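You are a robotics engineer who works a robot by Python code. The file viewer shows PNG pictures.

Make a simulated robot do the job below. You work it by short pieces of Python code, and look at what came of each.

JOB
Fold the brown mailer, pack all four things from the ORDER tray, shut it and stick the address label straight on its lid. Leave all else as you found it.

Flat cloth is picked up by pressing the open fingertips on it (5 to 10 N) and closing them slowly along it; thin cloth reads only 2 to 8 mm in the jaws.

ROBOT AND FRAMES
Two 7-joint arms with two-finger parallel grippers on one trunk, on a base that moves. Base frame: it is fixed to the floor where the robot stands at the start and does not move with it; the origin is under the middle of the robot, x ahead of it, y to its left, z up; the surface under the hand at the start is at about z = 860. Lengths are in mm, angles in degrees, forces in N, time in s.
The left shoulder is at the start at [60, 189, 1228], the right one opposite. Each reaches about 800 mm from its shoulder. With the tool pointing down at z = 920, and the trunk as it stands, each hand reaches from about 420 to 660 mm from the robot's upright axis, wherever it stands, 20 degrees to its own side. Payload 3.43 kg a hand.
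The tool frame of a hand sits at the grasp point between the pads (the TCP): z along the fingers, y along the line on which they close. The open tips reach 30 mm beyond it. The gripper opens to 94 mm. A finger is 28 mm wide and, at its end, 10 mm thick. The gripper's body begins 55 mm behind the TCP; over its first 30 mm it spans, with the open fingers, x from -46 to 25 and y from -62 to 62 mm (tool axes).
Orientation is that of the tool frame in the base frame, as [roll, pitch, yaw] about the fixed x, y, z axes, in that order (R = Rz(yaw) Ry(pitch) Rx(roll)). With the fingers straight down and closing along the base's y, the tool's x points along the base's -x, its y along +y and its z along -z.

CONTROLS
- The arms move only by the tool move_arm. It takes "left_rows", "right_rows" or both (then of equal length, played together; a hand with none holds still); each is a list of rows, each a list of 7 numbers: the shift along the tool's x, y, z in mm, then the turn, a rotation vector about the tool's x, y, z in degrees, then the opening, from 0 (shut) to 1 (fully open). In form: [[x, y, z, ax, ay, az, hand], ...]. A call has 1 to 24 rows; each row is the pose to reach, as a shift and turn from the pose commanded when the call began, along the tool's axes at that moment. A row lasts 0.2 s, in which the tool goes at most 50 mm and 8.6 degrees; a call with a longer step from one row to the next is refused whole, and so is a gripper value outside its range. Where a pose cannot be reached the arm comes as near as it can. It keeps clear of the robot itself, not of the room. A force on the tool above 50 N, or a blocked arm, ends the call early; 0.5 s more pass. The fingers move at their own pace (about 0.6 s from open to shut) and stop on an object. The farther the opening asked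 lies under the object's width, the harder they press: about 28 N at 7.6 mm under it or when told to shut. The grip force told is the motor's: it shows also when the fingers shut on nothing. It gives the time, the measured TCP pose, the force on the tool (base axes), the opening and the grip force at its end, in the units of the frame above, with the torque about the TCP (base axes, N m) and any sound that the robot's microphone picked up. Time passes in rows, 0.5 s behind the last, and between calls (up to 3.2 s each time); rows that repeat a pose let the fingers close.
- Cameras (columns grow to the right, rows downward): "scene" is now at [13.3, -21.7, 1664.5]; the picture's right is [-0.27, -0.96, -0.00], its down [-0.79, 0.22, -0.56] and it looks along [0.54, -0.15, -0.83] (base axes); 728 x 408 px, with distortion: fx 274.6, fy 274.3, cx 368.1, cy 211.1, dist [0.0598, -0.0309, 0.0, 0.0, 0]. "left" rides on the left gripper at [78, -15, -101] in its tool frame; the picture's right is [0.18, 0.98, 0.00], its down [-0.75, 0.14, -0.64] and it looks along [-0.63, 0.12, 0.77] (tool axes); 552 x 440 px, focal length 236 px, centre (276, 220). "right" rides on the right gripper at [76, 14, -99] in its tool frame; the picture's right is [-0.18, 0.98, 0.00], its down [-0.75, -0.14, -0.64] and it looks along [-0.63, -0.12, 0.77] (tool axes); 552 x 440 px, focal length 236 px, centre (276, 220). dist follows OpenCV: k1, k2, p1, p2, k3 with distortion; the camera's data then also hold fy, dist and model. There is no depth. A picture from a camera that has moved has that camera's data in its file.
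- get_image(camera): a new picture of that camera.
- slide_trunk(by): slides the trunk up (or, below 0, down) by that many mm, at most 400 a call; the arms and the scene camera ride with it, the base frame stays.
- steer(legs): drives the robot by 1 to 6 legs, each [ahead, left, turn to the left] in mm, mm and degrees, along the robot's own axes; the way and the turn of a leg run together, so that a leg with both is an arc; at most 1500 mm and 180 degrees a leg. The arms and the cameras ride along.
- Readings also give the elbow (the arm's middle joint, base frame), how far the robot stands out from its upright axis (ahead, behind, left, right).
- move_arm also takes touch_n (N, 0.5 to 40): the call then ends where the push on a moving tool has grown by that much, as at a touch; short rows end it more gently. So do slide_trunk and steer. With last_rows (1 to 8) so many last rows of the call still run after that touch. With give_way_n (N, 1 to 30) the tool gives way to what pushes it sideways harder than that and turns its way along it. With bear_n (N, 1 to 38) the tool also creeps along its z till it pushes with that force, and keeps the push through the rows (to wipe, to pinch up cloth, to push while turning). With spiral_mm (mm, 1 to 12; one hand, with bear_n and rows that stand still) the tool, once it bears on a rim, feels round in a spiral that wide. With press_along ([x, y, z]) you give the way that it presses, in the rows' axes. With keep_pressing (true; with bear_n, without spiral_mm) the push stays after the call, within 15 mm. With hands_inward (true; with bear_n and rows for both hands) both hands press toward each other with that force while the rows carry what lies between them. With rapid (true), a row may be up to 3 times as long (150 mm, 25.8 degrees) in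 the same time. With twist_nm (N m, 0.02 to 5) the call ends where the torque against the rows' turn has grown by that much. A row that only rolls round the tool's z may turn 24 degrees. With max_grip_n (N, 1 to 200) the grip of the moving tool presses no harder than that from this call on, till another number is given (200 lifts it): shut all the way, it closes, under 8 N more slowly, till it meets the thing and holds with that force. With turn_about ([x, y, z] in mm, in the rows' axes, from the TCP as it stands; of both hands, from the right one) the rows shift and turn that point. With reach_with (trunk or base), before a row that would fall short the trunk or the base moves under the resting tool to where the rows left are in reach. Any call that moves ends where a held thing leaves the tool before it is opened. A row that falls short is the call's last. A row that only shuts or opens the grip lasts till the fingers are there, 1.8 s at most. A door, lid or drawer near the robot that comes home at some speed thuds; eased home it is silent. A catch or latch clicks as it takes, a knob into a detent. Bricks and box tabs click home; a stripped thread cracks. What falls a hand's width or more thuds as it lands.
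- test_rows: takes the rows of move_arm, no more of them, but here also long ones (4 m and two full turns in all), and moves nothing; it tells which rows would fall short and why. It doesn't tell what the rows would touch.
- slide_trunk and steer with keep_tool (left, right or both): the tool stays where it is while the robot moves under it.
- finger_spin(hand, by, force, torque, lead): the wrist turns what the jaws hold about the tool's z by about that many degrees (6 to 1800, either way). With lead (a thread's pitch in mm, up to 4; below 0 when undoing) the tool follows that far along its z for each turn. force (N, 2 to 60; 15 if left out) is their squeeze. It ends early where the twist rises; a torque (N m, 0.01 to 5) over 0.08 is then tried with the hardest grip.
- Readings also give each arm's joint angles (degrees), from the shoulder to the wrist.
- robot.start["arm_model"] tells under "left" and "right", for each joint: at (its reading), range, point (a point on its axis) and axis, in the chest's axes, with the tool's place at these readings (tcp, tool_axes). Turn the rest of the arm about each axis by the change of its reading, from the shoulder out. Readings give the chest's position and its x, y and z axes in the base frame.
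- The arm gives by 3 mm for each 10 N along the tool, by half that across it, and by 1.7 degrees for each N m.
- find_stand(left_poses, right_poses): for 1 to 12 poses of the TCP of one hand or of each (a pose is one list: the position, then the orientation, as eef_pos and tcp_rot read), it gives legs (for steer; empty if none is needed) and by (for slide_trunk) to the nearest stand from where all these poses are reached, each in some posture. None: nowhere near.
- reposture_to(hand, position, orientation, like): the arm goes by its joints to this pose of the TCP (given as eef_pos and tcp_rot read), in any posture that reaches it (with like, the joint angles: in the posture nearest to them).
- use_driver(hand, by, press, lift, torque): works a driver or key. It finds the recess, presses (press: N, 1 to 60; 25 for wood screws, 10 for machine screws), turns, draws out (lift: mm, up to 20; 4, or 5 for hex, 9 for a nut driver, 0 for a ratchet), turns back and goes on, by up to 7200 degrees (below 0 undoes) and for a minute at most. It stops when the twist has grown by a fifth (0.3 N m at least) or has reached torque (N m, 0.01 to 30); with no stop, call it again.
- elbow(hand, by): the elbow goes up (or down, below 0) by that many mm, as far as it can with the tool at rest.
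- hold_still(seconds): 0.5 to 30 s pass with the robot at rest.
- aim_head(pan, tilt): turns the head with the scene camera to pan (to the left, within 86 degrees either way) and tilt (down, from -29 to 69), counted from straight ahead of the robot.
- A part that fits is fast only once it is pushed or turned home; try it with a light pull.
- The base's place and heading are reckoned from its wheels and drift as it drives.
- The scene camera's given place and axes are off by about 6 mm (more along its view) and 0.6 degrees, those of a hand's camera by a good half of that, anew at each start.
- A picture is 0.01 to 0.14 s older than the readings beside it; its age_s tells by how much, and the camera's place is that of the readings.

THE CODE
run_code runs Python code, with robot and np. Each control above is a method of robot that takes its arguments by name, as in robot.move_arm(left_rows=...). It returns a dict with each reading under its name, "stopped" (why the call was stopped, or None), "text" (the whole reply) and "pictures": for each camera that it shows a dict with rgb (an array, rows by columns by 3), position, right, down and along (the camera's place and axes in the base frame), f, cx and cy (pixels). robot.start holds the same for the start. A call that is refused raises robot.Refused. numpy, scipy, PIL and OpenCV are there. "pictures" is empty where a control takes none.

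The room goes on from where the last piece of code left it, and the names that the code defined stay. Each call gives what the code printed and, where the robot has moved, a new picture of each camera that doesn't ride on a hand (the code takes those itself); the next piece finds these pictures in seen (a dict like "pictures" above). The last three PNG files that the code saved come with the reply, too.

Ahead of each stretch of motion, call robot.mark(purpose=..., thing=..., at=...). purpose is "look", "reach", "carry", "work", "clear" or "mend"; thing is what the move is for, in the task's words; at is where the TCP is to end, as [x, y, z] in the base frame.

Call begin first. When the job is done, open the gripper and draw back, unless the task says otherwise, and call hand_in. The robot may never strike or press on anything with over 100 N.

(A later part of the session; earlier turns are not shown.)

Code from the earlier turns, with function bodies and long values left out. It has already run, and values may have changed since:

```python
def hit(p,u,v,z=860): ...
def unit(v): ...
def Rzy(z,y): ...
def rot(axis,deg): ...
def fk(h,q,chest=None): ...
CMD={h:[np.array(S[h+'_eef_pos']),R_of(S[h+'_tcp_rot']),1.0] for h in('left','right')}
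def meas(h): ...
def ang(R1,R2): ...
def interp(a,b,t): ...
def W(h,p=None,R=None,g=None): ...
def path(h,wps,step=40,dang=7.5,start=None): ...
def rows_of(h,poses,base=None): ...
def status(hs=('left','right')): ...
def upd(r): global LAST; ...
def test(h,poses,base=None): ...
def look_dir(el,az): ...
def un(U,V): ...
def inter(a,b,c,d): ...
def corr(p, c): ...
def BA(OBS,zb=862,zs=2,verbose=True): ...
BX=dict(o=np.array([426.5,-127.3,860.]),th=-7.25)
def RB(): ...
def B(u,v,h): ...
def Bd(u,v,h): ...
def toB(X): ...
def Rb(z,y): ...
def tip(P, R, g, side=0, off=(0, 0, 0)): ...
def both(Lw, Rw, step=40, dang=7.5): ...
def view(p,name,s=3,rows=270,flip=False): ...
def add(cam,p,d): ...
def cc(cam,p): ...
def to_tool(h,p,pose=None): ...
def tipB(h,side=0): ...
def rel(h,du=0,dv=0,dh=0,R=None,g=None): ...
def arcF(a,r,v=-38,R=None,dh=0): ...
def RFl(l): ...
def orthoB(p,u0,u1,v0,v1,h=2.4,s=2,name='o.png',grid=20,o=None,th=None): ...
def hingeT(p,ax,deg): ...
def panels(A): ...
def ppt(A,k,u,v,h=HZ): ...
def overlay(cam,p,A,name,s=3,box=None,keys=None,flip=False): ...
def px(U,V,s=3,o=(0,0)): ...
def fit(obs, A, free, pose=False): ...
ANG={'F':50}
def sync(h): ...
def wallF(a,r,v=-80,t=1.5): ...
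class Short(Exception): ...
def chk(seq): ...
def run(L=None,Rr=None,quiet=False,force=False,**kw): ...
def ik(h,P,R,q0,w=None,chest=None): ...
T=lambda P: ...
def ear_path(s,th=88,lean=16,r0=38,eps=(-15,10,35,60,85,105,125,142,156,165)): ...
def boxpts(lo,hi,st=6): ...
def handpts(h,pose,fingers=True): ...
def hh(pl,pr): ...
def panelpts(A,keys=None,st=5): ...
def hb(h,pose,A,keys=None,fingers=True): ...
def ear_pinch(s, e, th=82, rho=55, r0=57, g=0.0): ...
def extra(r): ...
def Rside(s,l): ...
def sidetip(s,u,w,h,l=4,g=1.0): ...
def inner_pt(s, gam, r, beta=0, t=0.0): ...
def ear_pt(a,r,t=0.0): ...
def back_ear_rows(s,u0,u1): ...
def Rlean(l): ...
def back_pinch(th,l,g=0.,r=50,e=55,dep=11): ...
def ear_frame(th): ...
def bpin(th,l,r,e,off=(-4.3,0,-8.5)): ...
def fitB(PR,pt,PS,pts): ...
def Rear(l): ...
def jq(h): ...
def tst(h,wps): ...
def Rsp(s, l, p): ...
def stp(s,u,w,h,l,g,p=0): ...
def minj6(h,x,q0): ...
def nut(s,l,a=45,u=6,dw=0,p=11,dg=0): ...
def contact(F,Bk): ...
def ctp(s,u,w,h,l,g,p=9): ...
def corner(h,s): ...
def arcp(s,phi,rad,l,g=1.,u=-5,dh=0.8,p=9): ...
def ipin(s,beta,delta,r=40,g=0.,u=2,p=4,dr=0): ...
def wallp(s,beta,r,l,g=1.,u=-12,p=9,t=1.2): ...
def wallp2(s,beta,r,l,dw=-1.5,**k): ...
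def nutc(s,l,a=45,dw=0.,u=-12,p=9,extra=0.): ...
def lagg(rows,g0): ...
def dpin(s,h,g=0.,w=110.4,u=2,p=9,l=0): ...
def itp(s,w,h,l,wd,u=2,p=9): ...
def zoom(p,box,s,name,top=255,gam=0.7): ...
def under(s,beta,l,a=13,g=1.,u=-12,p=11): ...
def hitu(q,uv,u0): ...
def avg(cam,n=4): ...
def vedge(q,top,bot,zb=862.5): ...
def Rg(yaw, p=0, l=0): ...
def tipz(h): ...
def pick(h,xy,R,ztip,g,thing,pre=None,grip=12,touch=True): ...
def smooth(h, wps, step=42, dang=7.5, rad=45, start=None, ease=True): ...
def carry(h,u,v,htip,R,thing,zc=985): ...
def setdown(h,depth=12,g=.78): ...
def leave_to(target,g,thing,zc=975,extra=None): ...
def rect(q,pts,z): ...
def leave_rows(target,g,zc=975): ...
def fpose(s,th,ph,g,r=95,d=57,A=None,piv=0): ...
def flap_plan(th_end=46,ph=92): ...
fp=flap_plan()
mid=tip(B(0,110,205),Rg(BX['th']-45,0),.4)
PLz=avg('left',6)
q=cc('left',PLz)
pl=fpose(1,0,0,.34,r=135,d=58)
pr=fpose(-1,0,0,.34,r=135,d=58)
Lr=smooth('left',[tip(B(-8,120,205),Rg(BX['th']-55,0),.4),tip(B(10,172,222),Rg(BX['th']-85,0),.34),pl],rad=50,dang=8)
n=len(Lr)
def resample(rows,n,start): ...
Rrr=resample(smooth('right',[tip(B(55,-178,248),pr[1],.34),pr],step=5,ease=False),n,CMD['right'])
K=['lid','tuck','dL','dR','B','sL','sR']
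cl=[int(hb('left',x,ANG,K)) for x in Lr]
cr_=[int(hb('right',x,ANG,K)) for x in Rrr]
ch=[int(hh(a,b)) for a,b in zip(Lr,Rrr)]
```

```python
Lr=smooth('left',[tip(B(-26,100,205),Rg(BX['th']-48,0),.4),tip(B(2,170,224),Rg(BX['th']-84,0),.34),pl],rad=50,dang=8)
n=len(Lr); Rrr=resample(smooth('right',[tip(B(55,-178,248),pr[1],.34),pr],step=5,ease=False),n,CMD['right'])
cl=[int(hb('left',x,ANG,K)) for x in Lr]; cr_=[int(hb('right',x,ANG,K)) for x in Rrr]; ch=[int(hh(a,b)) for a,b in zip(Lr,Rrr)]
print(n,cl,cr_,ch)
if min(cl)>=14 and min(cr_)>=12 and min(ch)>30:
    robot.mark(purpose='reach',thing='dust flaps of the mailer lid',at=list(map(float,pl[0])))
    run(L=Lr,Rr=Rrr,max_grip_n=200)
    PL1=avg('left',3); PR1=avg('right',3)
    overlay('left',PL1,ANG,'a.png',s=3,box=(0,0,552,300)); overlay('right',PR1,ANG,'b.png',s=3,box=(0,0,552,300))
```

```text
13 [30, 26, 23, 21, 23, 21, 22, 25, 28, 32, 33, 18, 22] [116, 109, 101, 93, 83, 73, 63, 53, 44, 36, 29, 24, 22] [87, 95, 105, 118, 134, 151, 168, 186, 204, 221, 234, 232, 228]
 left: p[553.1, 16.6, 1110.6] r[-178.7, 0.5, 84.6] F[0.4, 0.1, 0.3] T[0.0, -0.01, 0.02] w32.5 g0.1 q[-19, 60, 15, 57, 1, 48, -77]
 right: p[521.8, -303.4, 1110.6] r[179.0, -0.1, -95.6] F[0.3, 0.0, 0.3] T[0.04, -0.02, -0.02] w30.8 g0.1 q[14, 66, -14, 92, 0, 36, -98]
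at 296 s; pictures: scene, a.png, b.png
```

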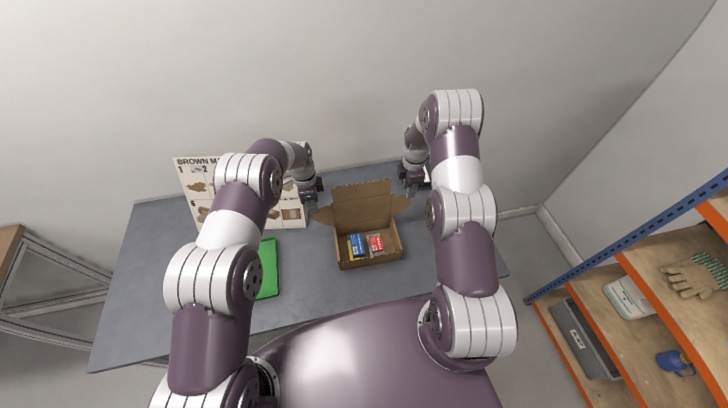

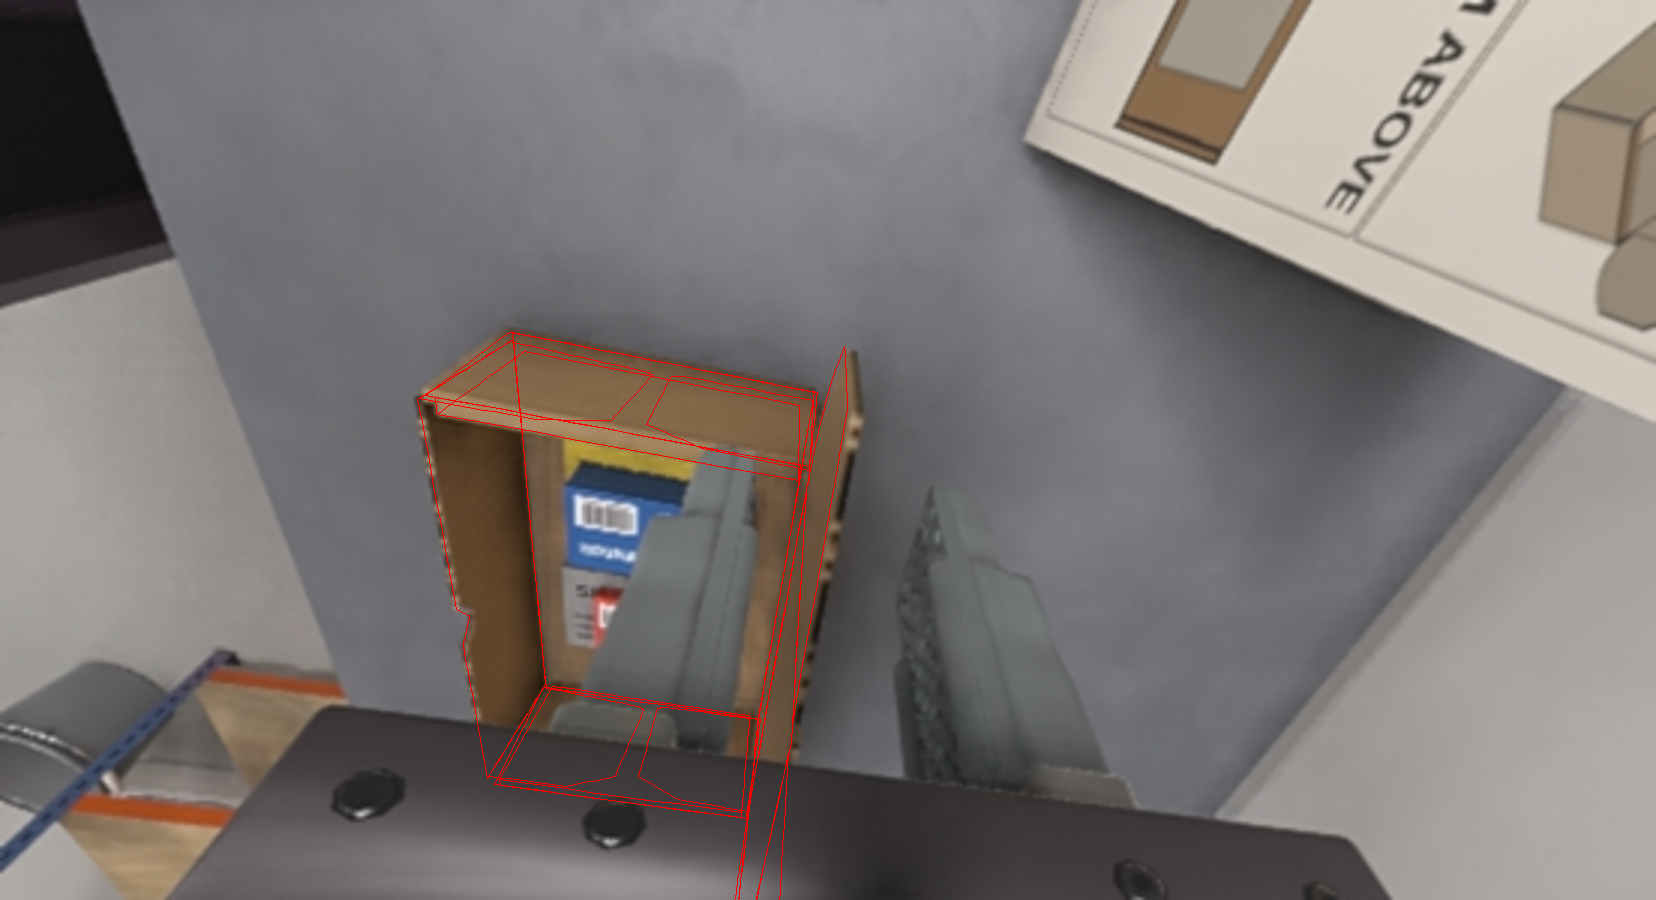

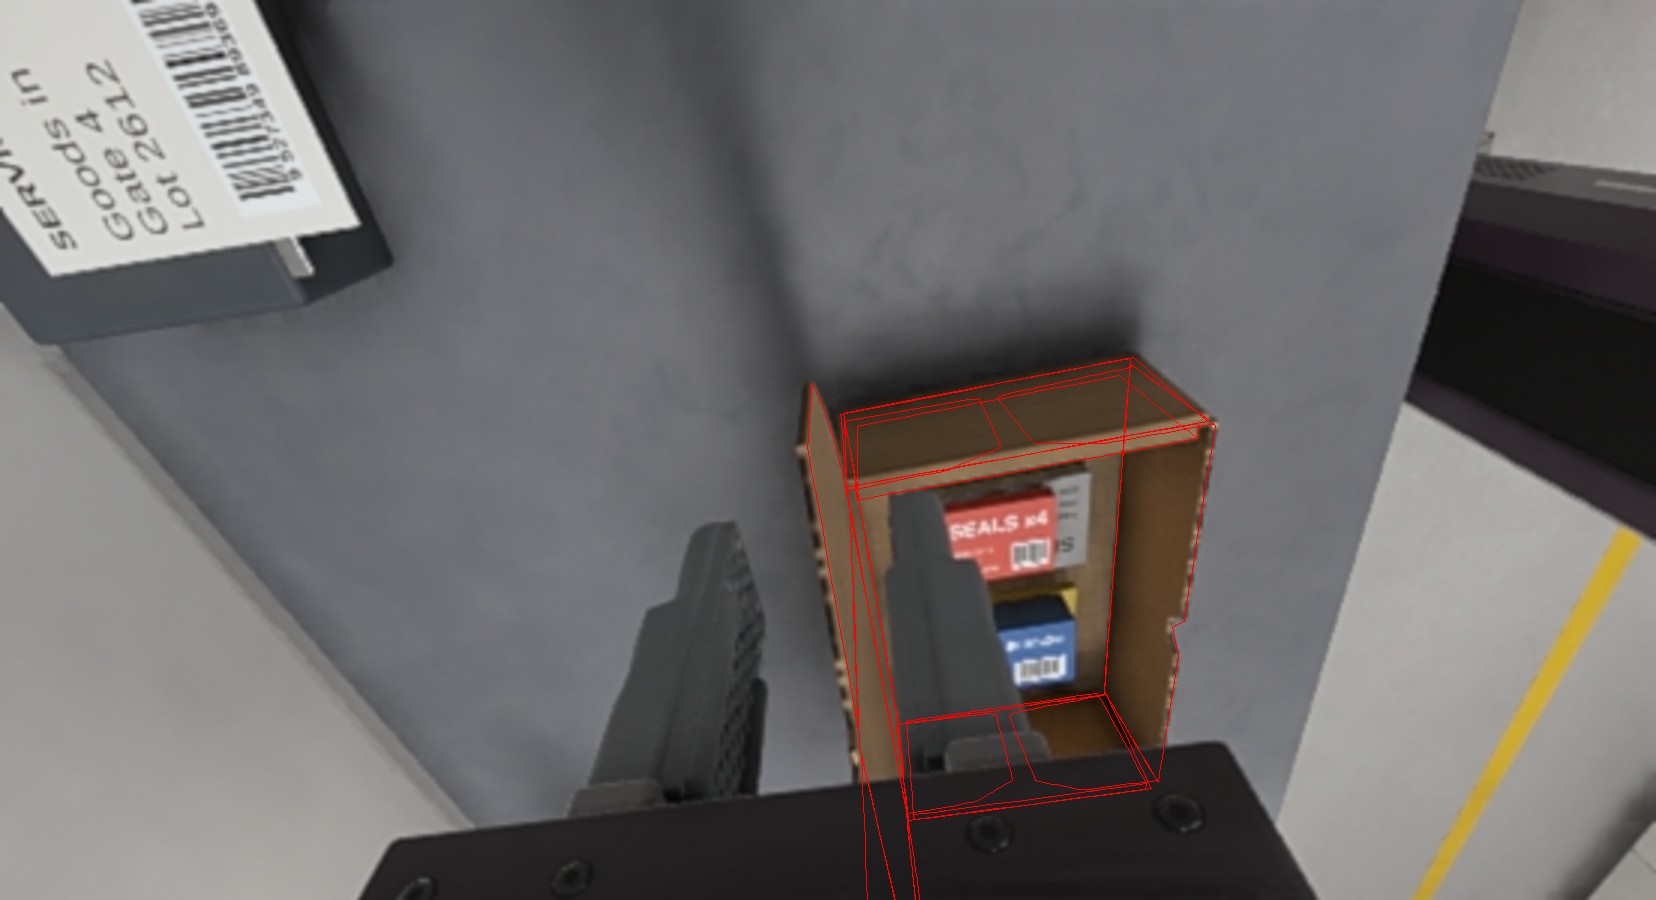

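```python
L0=-0.8
al=fpose(1,L0,0,.2,r=95,d=58); ar=fpose(-1,L0,0,.2,r=95,d=58)
robot.mark(purpose='reach',thing='dust flaps of the mailer lid',at=list(map(float,al[0])))
Lr,Rrr=both([al],[ar],step=15)
Lr=lagg(Lr,.34); Rrr=lagg(Rrr,.34)
run(L=Lr,Rr=Rrr)
print(tipB('left').round(1),tipB('right').round(1), toB(al[0]+al[1]@[0,0,30]).round(1))
PL2=avg('left',3); PR2=avg('right',3)
A0=dict(ANG,lid=L0)
overlay('left',PL2,A0,'a.png',s=3,box=(0,0,552,300)); overlay('right',PR2,A0,'b.png',s=3,box=(0,0,552,300))
```

```text
left: p[553.5, 16.7, 1067.4] r[-177.7, 0.0, 84.6] F[0.1, -0.5, -0.8] T[-0.03, 0.0, -0.01] w18.9 g0.0 q[-19, 67, 14, 52, 1, 48, -77]
 right: p[523.3, -302.3, 1071.8] r[178.1, 0.1, -95.6] F[0.3, -0.4, 0.1] T[0.0, -0.01, 0.0] w19.3 g0.0 q[14, 72, -12, 88, 0, 34, -98]
[ 74.5 160.3 177.4] [  75.1 -160.   181.8] [ 76.2 160.  179.5]
at 297 s; pictures: scene, a.png, b.png
```

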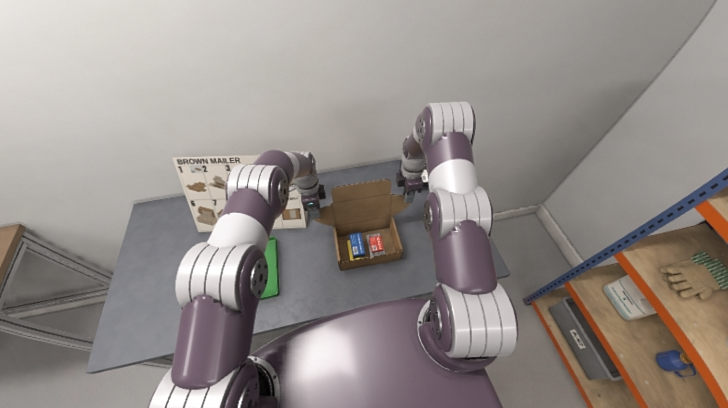

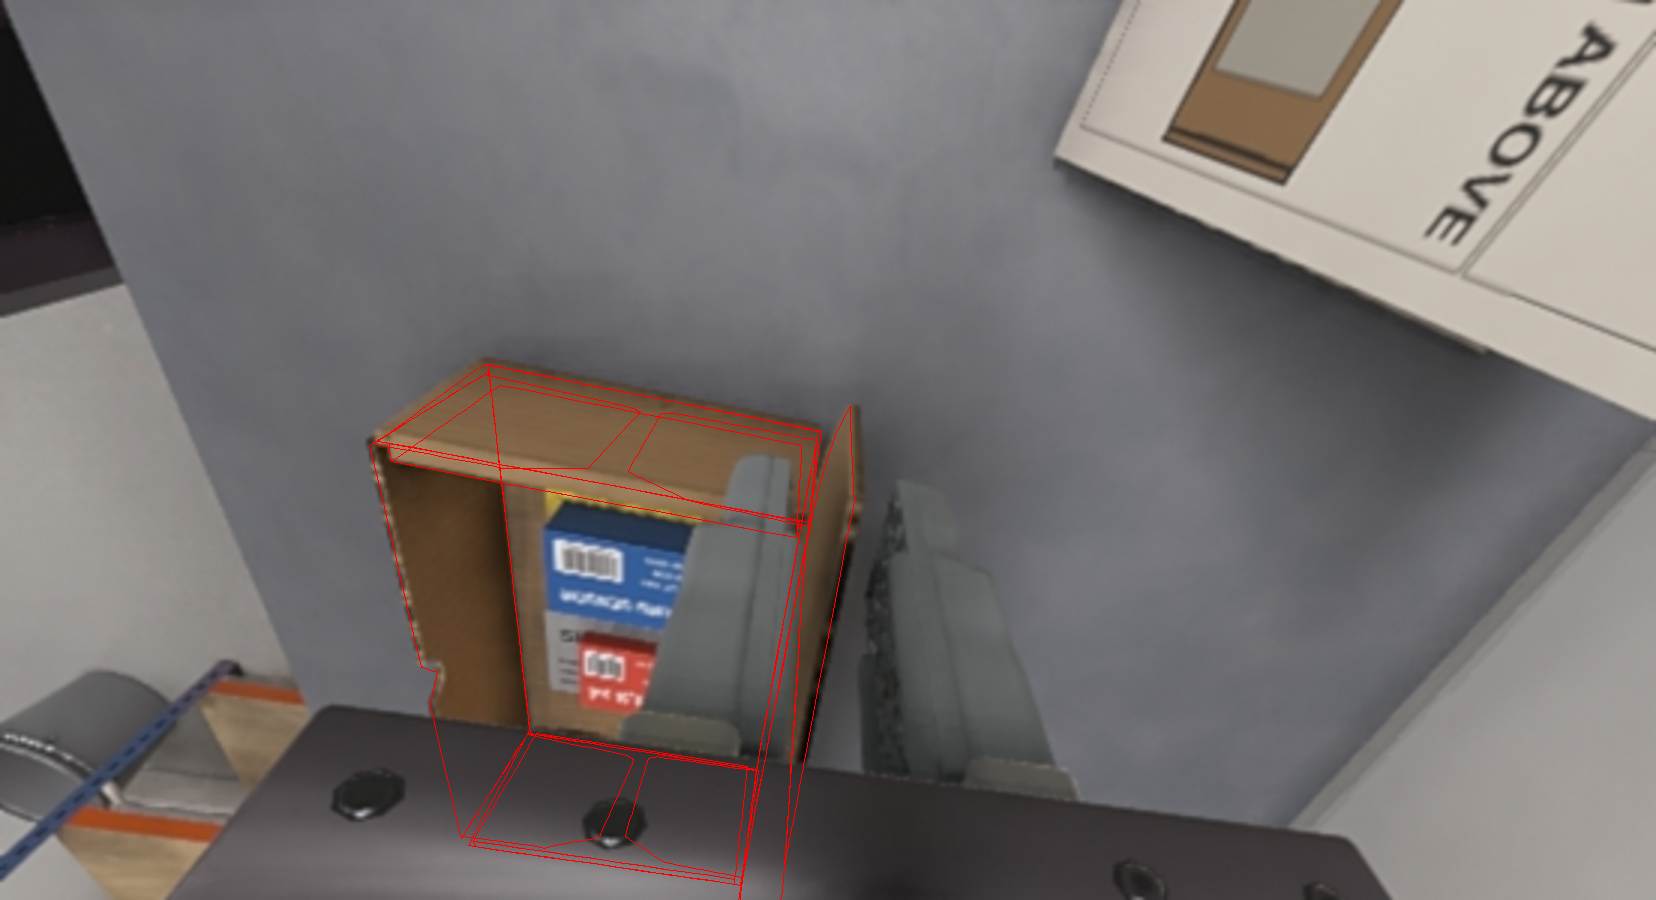

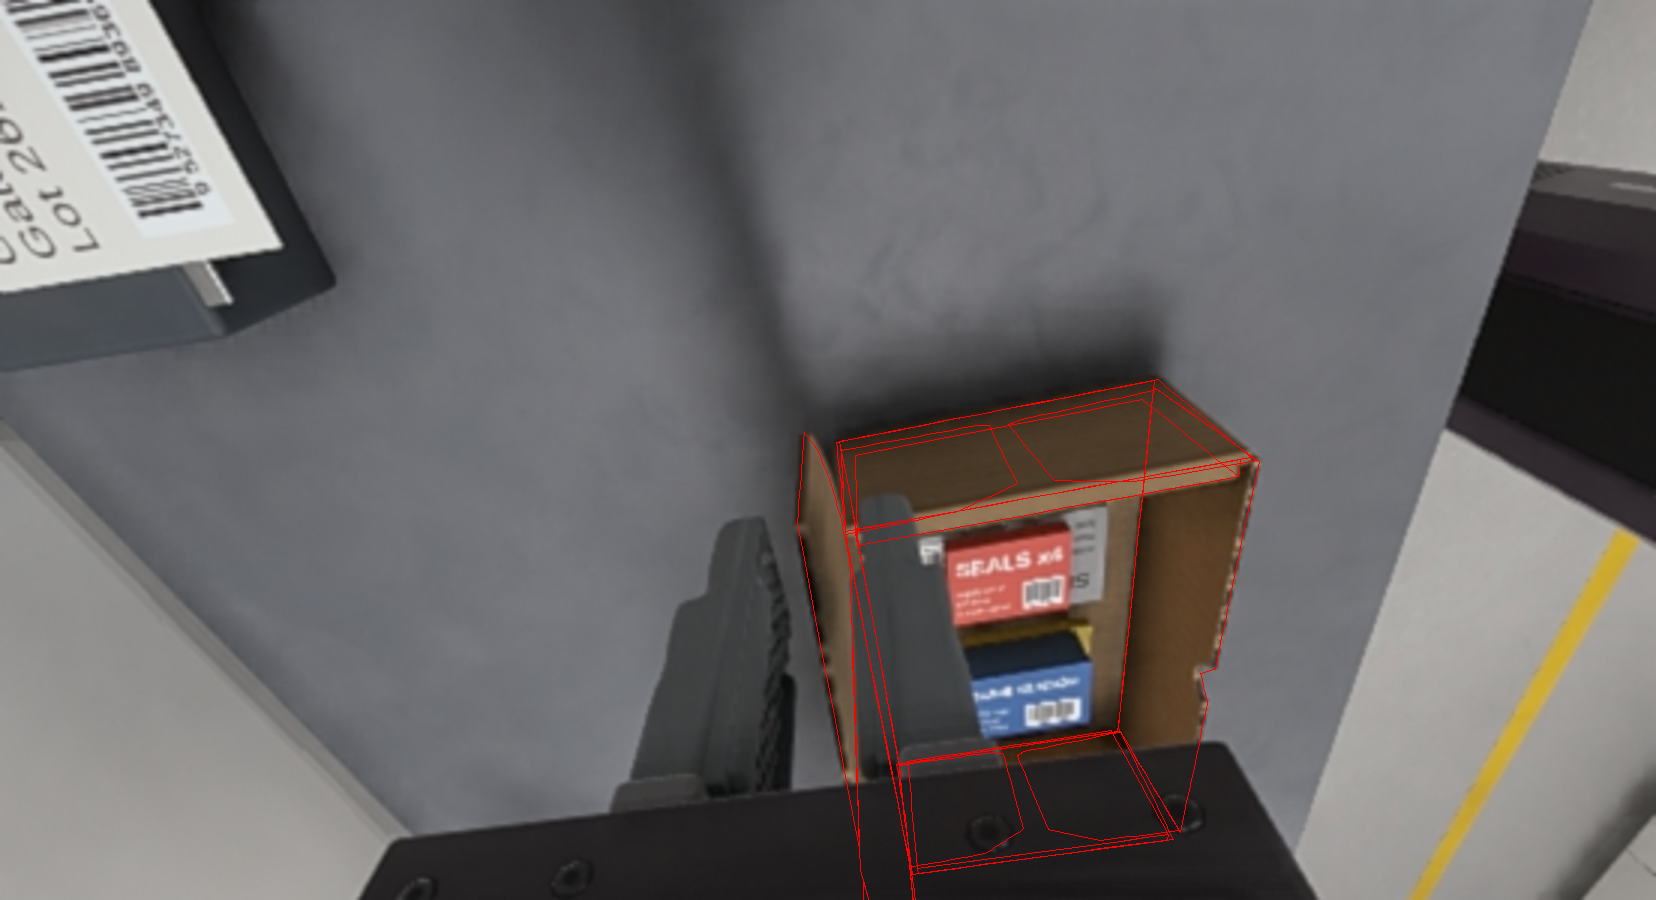

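```python
cl_=W('left',None,None,0.); cr2=W('right',None,None,0.)
run(L=[cl_,cl_],Rr=[cr2,cr2])
phs=[4,11.5,19.5,27.5,35.5,43.5,51.5,59.5,67.5,75.5,83,89.5,93]
Lr=[fpose(1,L0*(1-p/93),p,0,d=58) for p in phs]; Rrr=[fpose(-1,L0*(1-p/93),p,0,d=58) for p in phs]
robot.mark(purpose='work',thing='dust flaps of the mailer lid',at=list(map(float,Lr[-1][0])))
r=run(L=Lr,Rr=Rrr,touch_n=15)
print(tipB('left').round(1),tipB('right').round(1))
PL3=avg('left',3); PR3=avg('right',3)
A0=dict(ANG,lid=0,dL=93,dR=93)
overlay('left',PL3,A0,'a.png',s=3,box=(0,0,552,300)); overlay('right',PR3,A0,'b.png',s=3,box=(0,0,552,300))
```

```text
left: p[554.3, 16.9, 1069.8] r[-178.2, 0.1, 84.6] F[0.4, 0.9, -0.5] T[-0.23, -0.01, 0.01] w1.8 g27.7 q[-19, 66, 15, 53, 1, 47, -77]
 right: p[523.3, -301.9, 1071.7] r[178.2, 0.1, -95.6] F[0.2, -1.0, 1.1] T[0.39, -0.12, -0.08] w1.8 g28.4 q[14, 72, -12, 88, 0, 34, -98]
 left: p[489.3, -38.2, 1071.0] r[-179.9, -1.3, 177.2] F[-0.2, -0.6, -2.6] T[0.06, -0.26, -0.13] w1.8 g28.1 q[-28, 57, 22, 65, 1, 38, 24]
 right: p[469.7, -235.5, 1072.0] r[-179.9, -1.4, 171.7] F[1.4, 1.2, 1.0] T[0.04, 0.23, 0.14] w1.8 g28.8 q[6, 61, -5, 104, 0, 21, 2]
[ 16.3  99.5 181. ] [ 15.6 -98.7 182. ]
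at 302 s; pictures: scene, a.png, b.png
```

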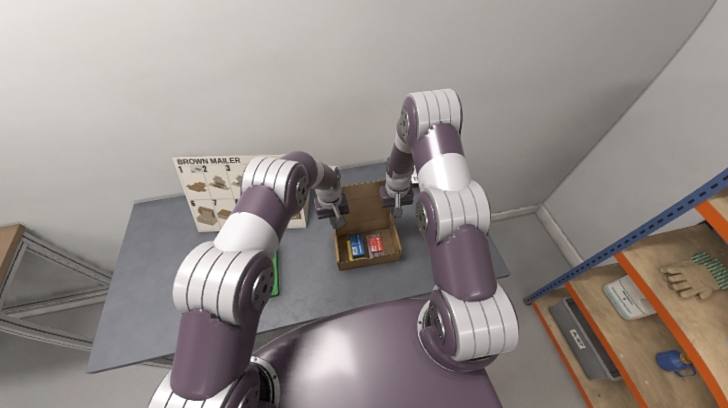

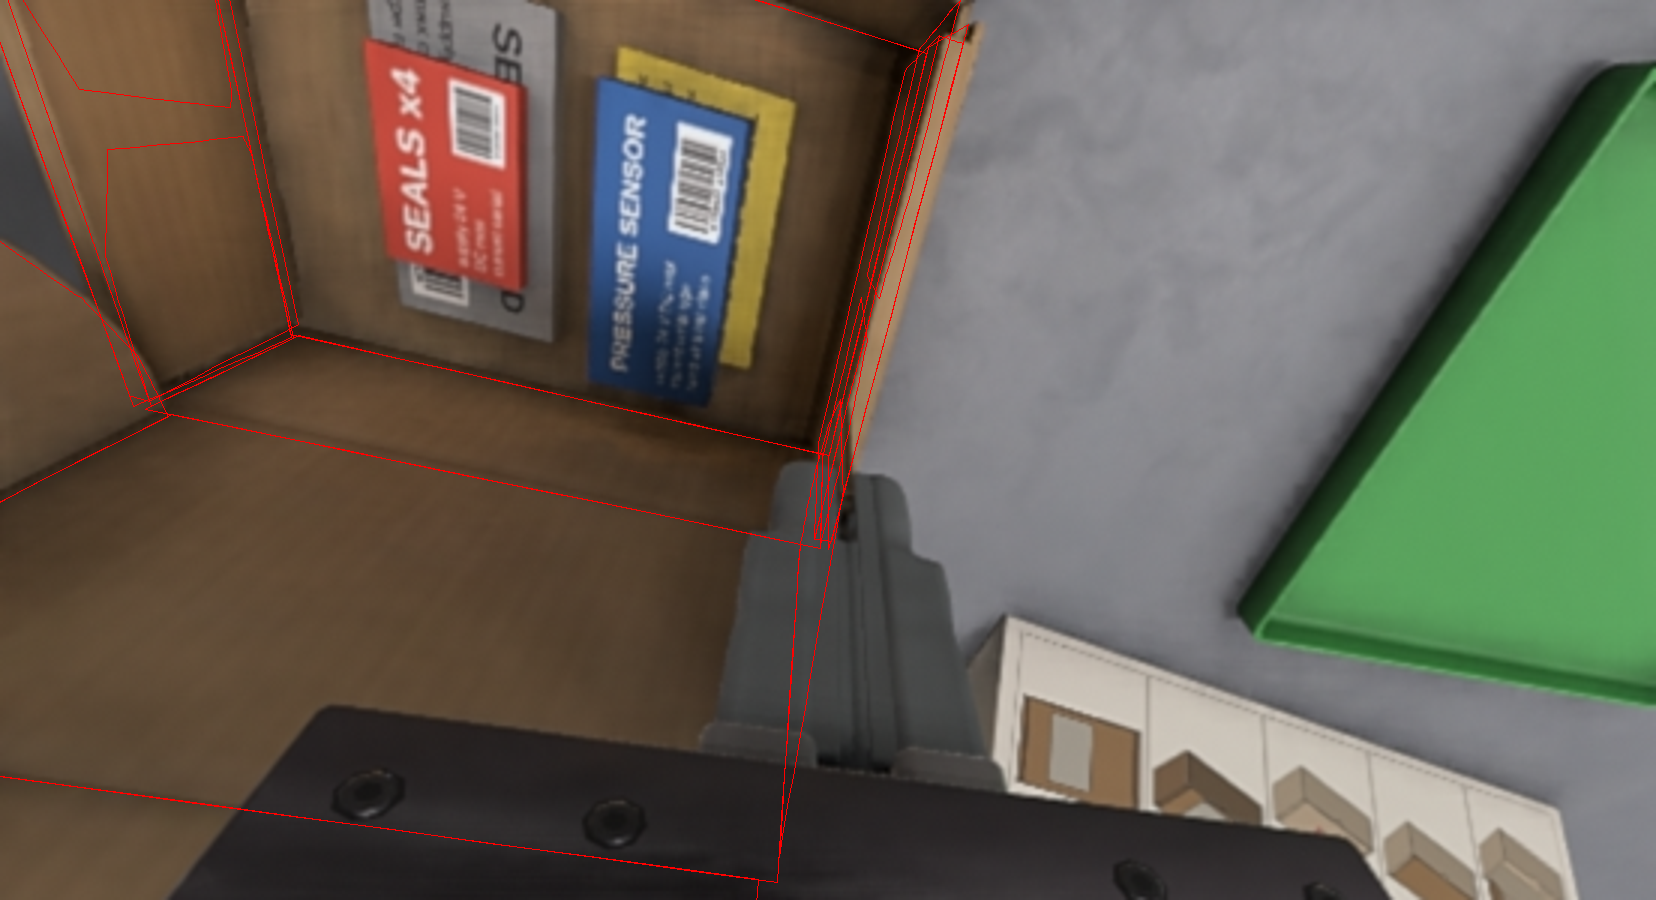

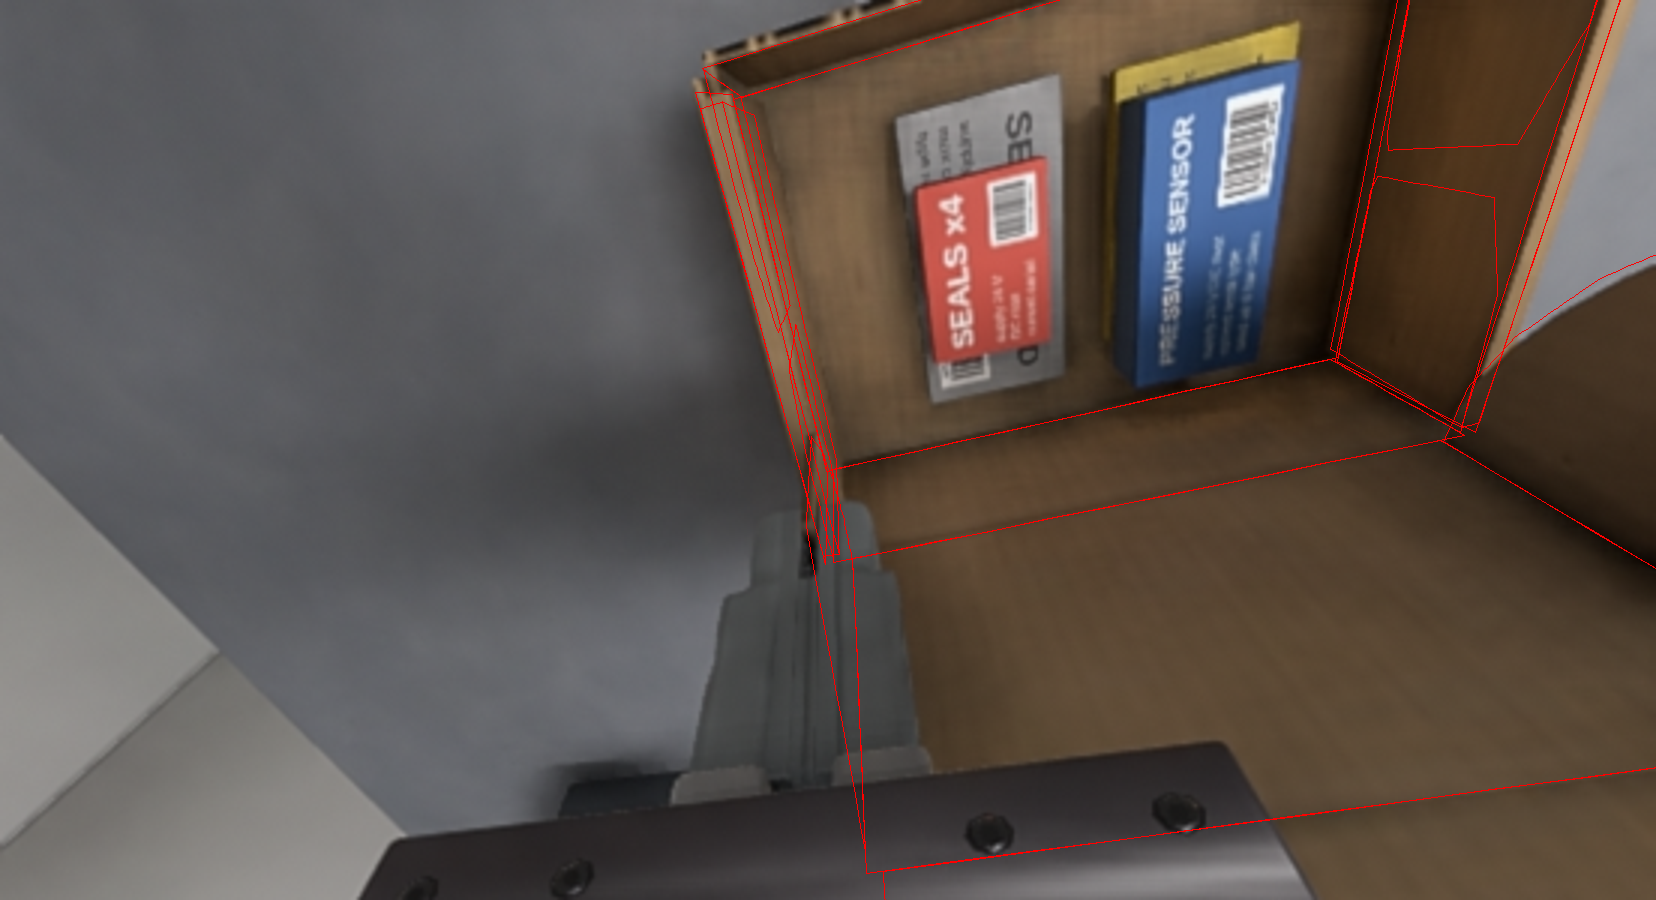

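```python
PLc=avg('left',8)
ths=np.linspace(0,46,19)[1:]
Lr=[fpose(1,t,93,0,d=58) for t in ths]; Rrr=[fpose(-1,t,93,0,d=58) for t in ths]
robot.mark(purpose='work',thing='mailer lid with its dust flaps',at=list(map(float,Lr[-1][0])))
r=run(L=Lr,Rr=Rrr,touch_n=10)
print(tipB('left').round(1),tipB('right').round(1), toB(Lr[-1][0]+Lr[-1][1]@[0,0,30]).round(1))
PL4=avg('left',3); PR4=avg('right',3)
A0=dict(ANG,lid=46,dL=93,dR=93)
overlay('left',PL4,A0,'a.png',s=3,box=(0,0,552,300)); overlay('right',PR4,A0,'b.png',s=3,box=(0,0,552,300))
```

```text
left: p[414.4, -31.3, 992.2] r[-177.0, 44.8, 178.3] F[-1.2, -2.6, 0.3] T[0.23, -0.18, -0.07] w1.8 g28.1 q[-44, 35, 95, 35, -129, 34, 167]
 right: p[396.0, -228.6, 994.1] r[177.6, 44.8, 171.1] F[0.5, 1.6, 3.7] T[-0.08, 0.18, 0.18] w1.8 g28.3 q[8, 73, 22, 117, -1, -77, 1]
[-37.   99.1 110.9] [-36.5 -98.9 112.8] [-35.2  99.  111.3]
at 307 s; pictures: scene, a.png, b.png
```

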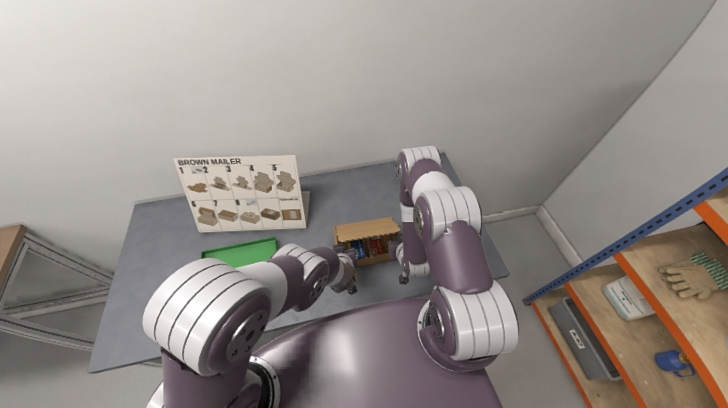

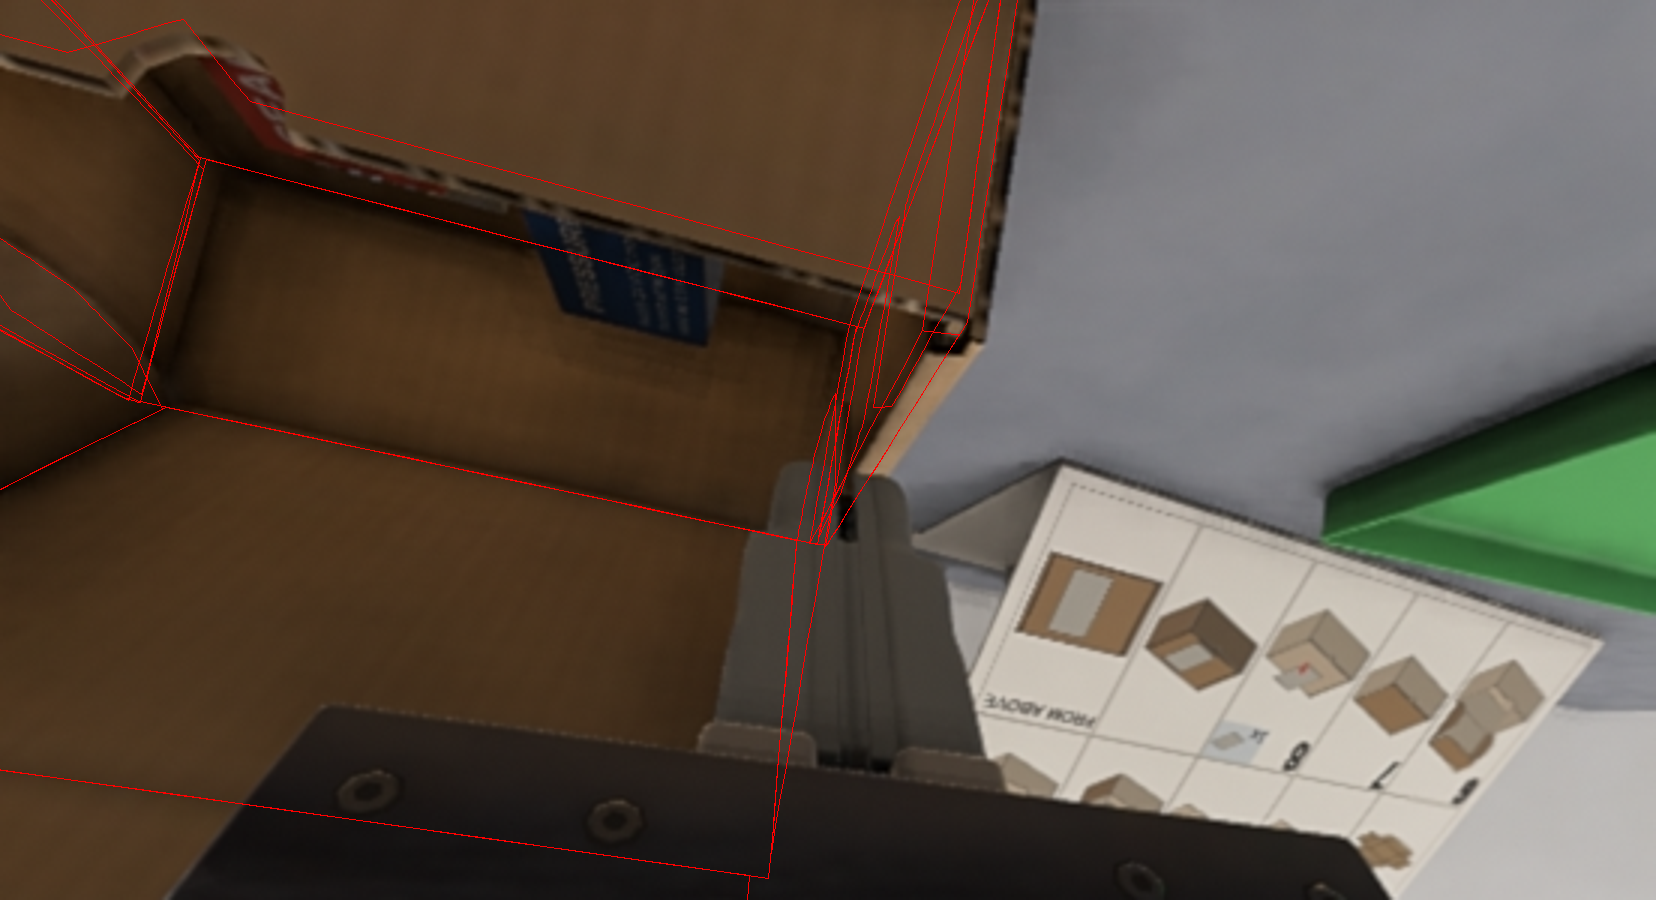

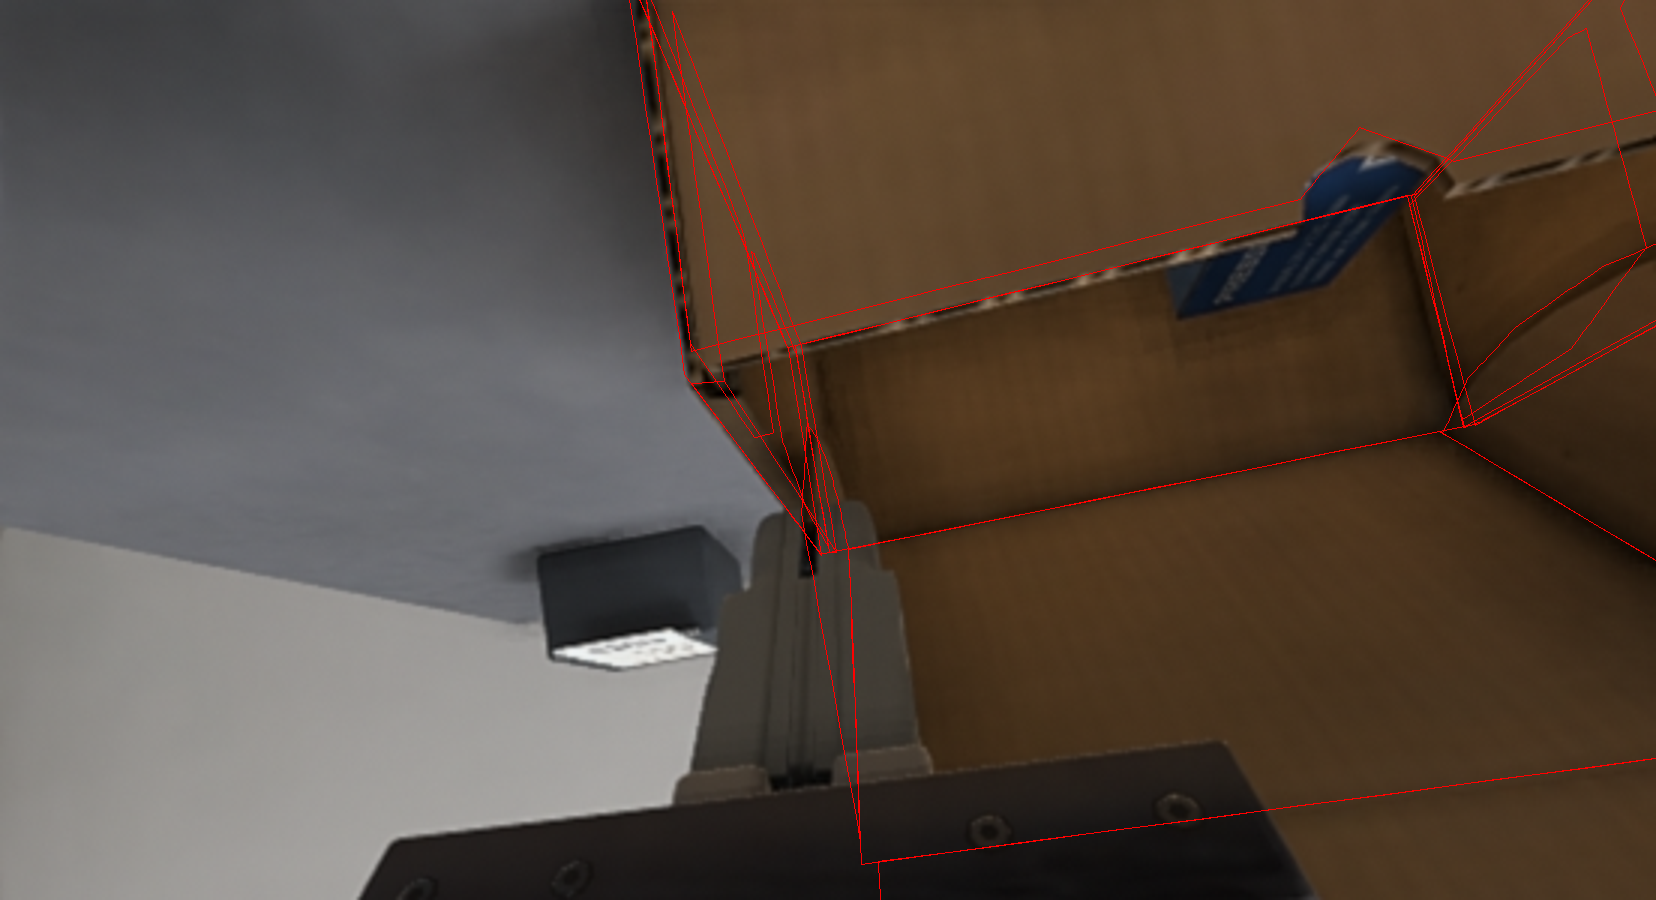

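```python
ol=W('left',None,None,.22); or_=W('right',None,None,.22)
robot.mark(purpose='clear',thing='dust flaps of the mailer lid',at=list(map(float,ol[0])))
r=run(L=[ol,ol],Rr=[or_,or_])
PL5=avg('left',4); PR5=avg('right',4); PS5=avg('scene',4)
overlay('left',PL5,A0,'a.png',s=3,box=(0,0,552,300)); overlay('right',PR5,A0,'b.png',s=3,box=(0,0,552,300)); overlay('scene',PS5,A0,'c.png',s=10,box=(310,195,430,295))
```

```text
left: p[416.4, -30.4, 994.1] r[-176.9, 44.5, 178.5] F[0.3, 0.0, -0.1] T[0.0, 0.0, 0.0] w20.9 g0.1 q[-44, 35, 95, 35, -129, 34, 166]
 right: p[395.9, -229.9, 994.5] r[177.8, 44.8, 171.5] F[-0.3, 0.0, 0.3] T[0.01, 0.02, 0.03] w20.9 g0.1 q[8, 73, 22, 117, -2, -77, 1]
at 309 s; pictures: scene, a.png, b.png, c.png
```

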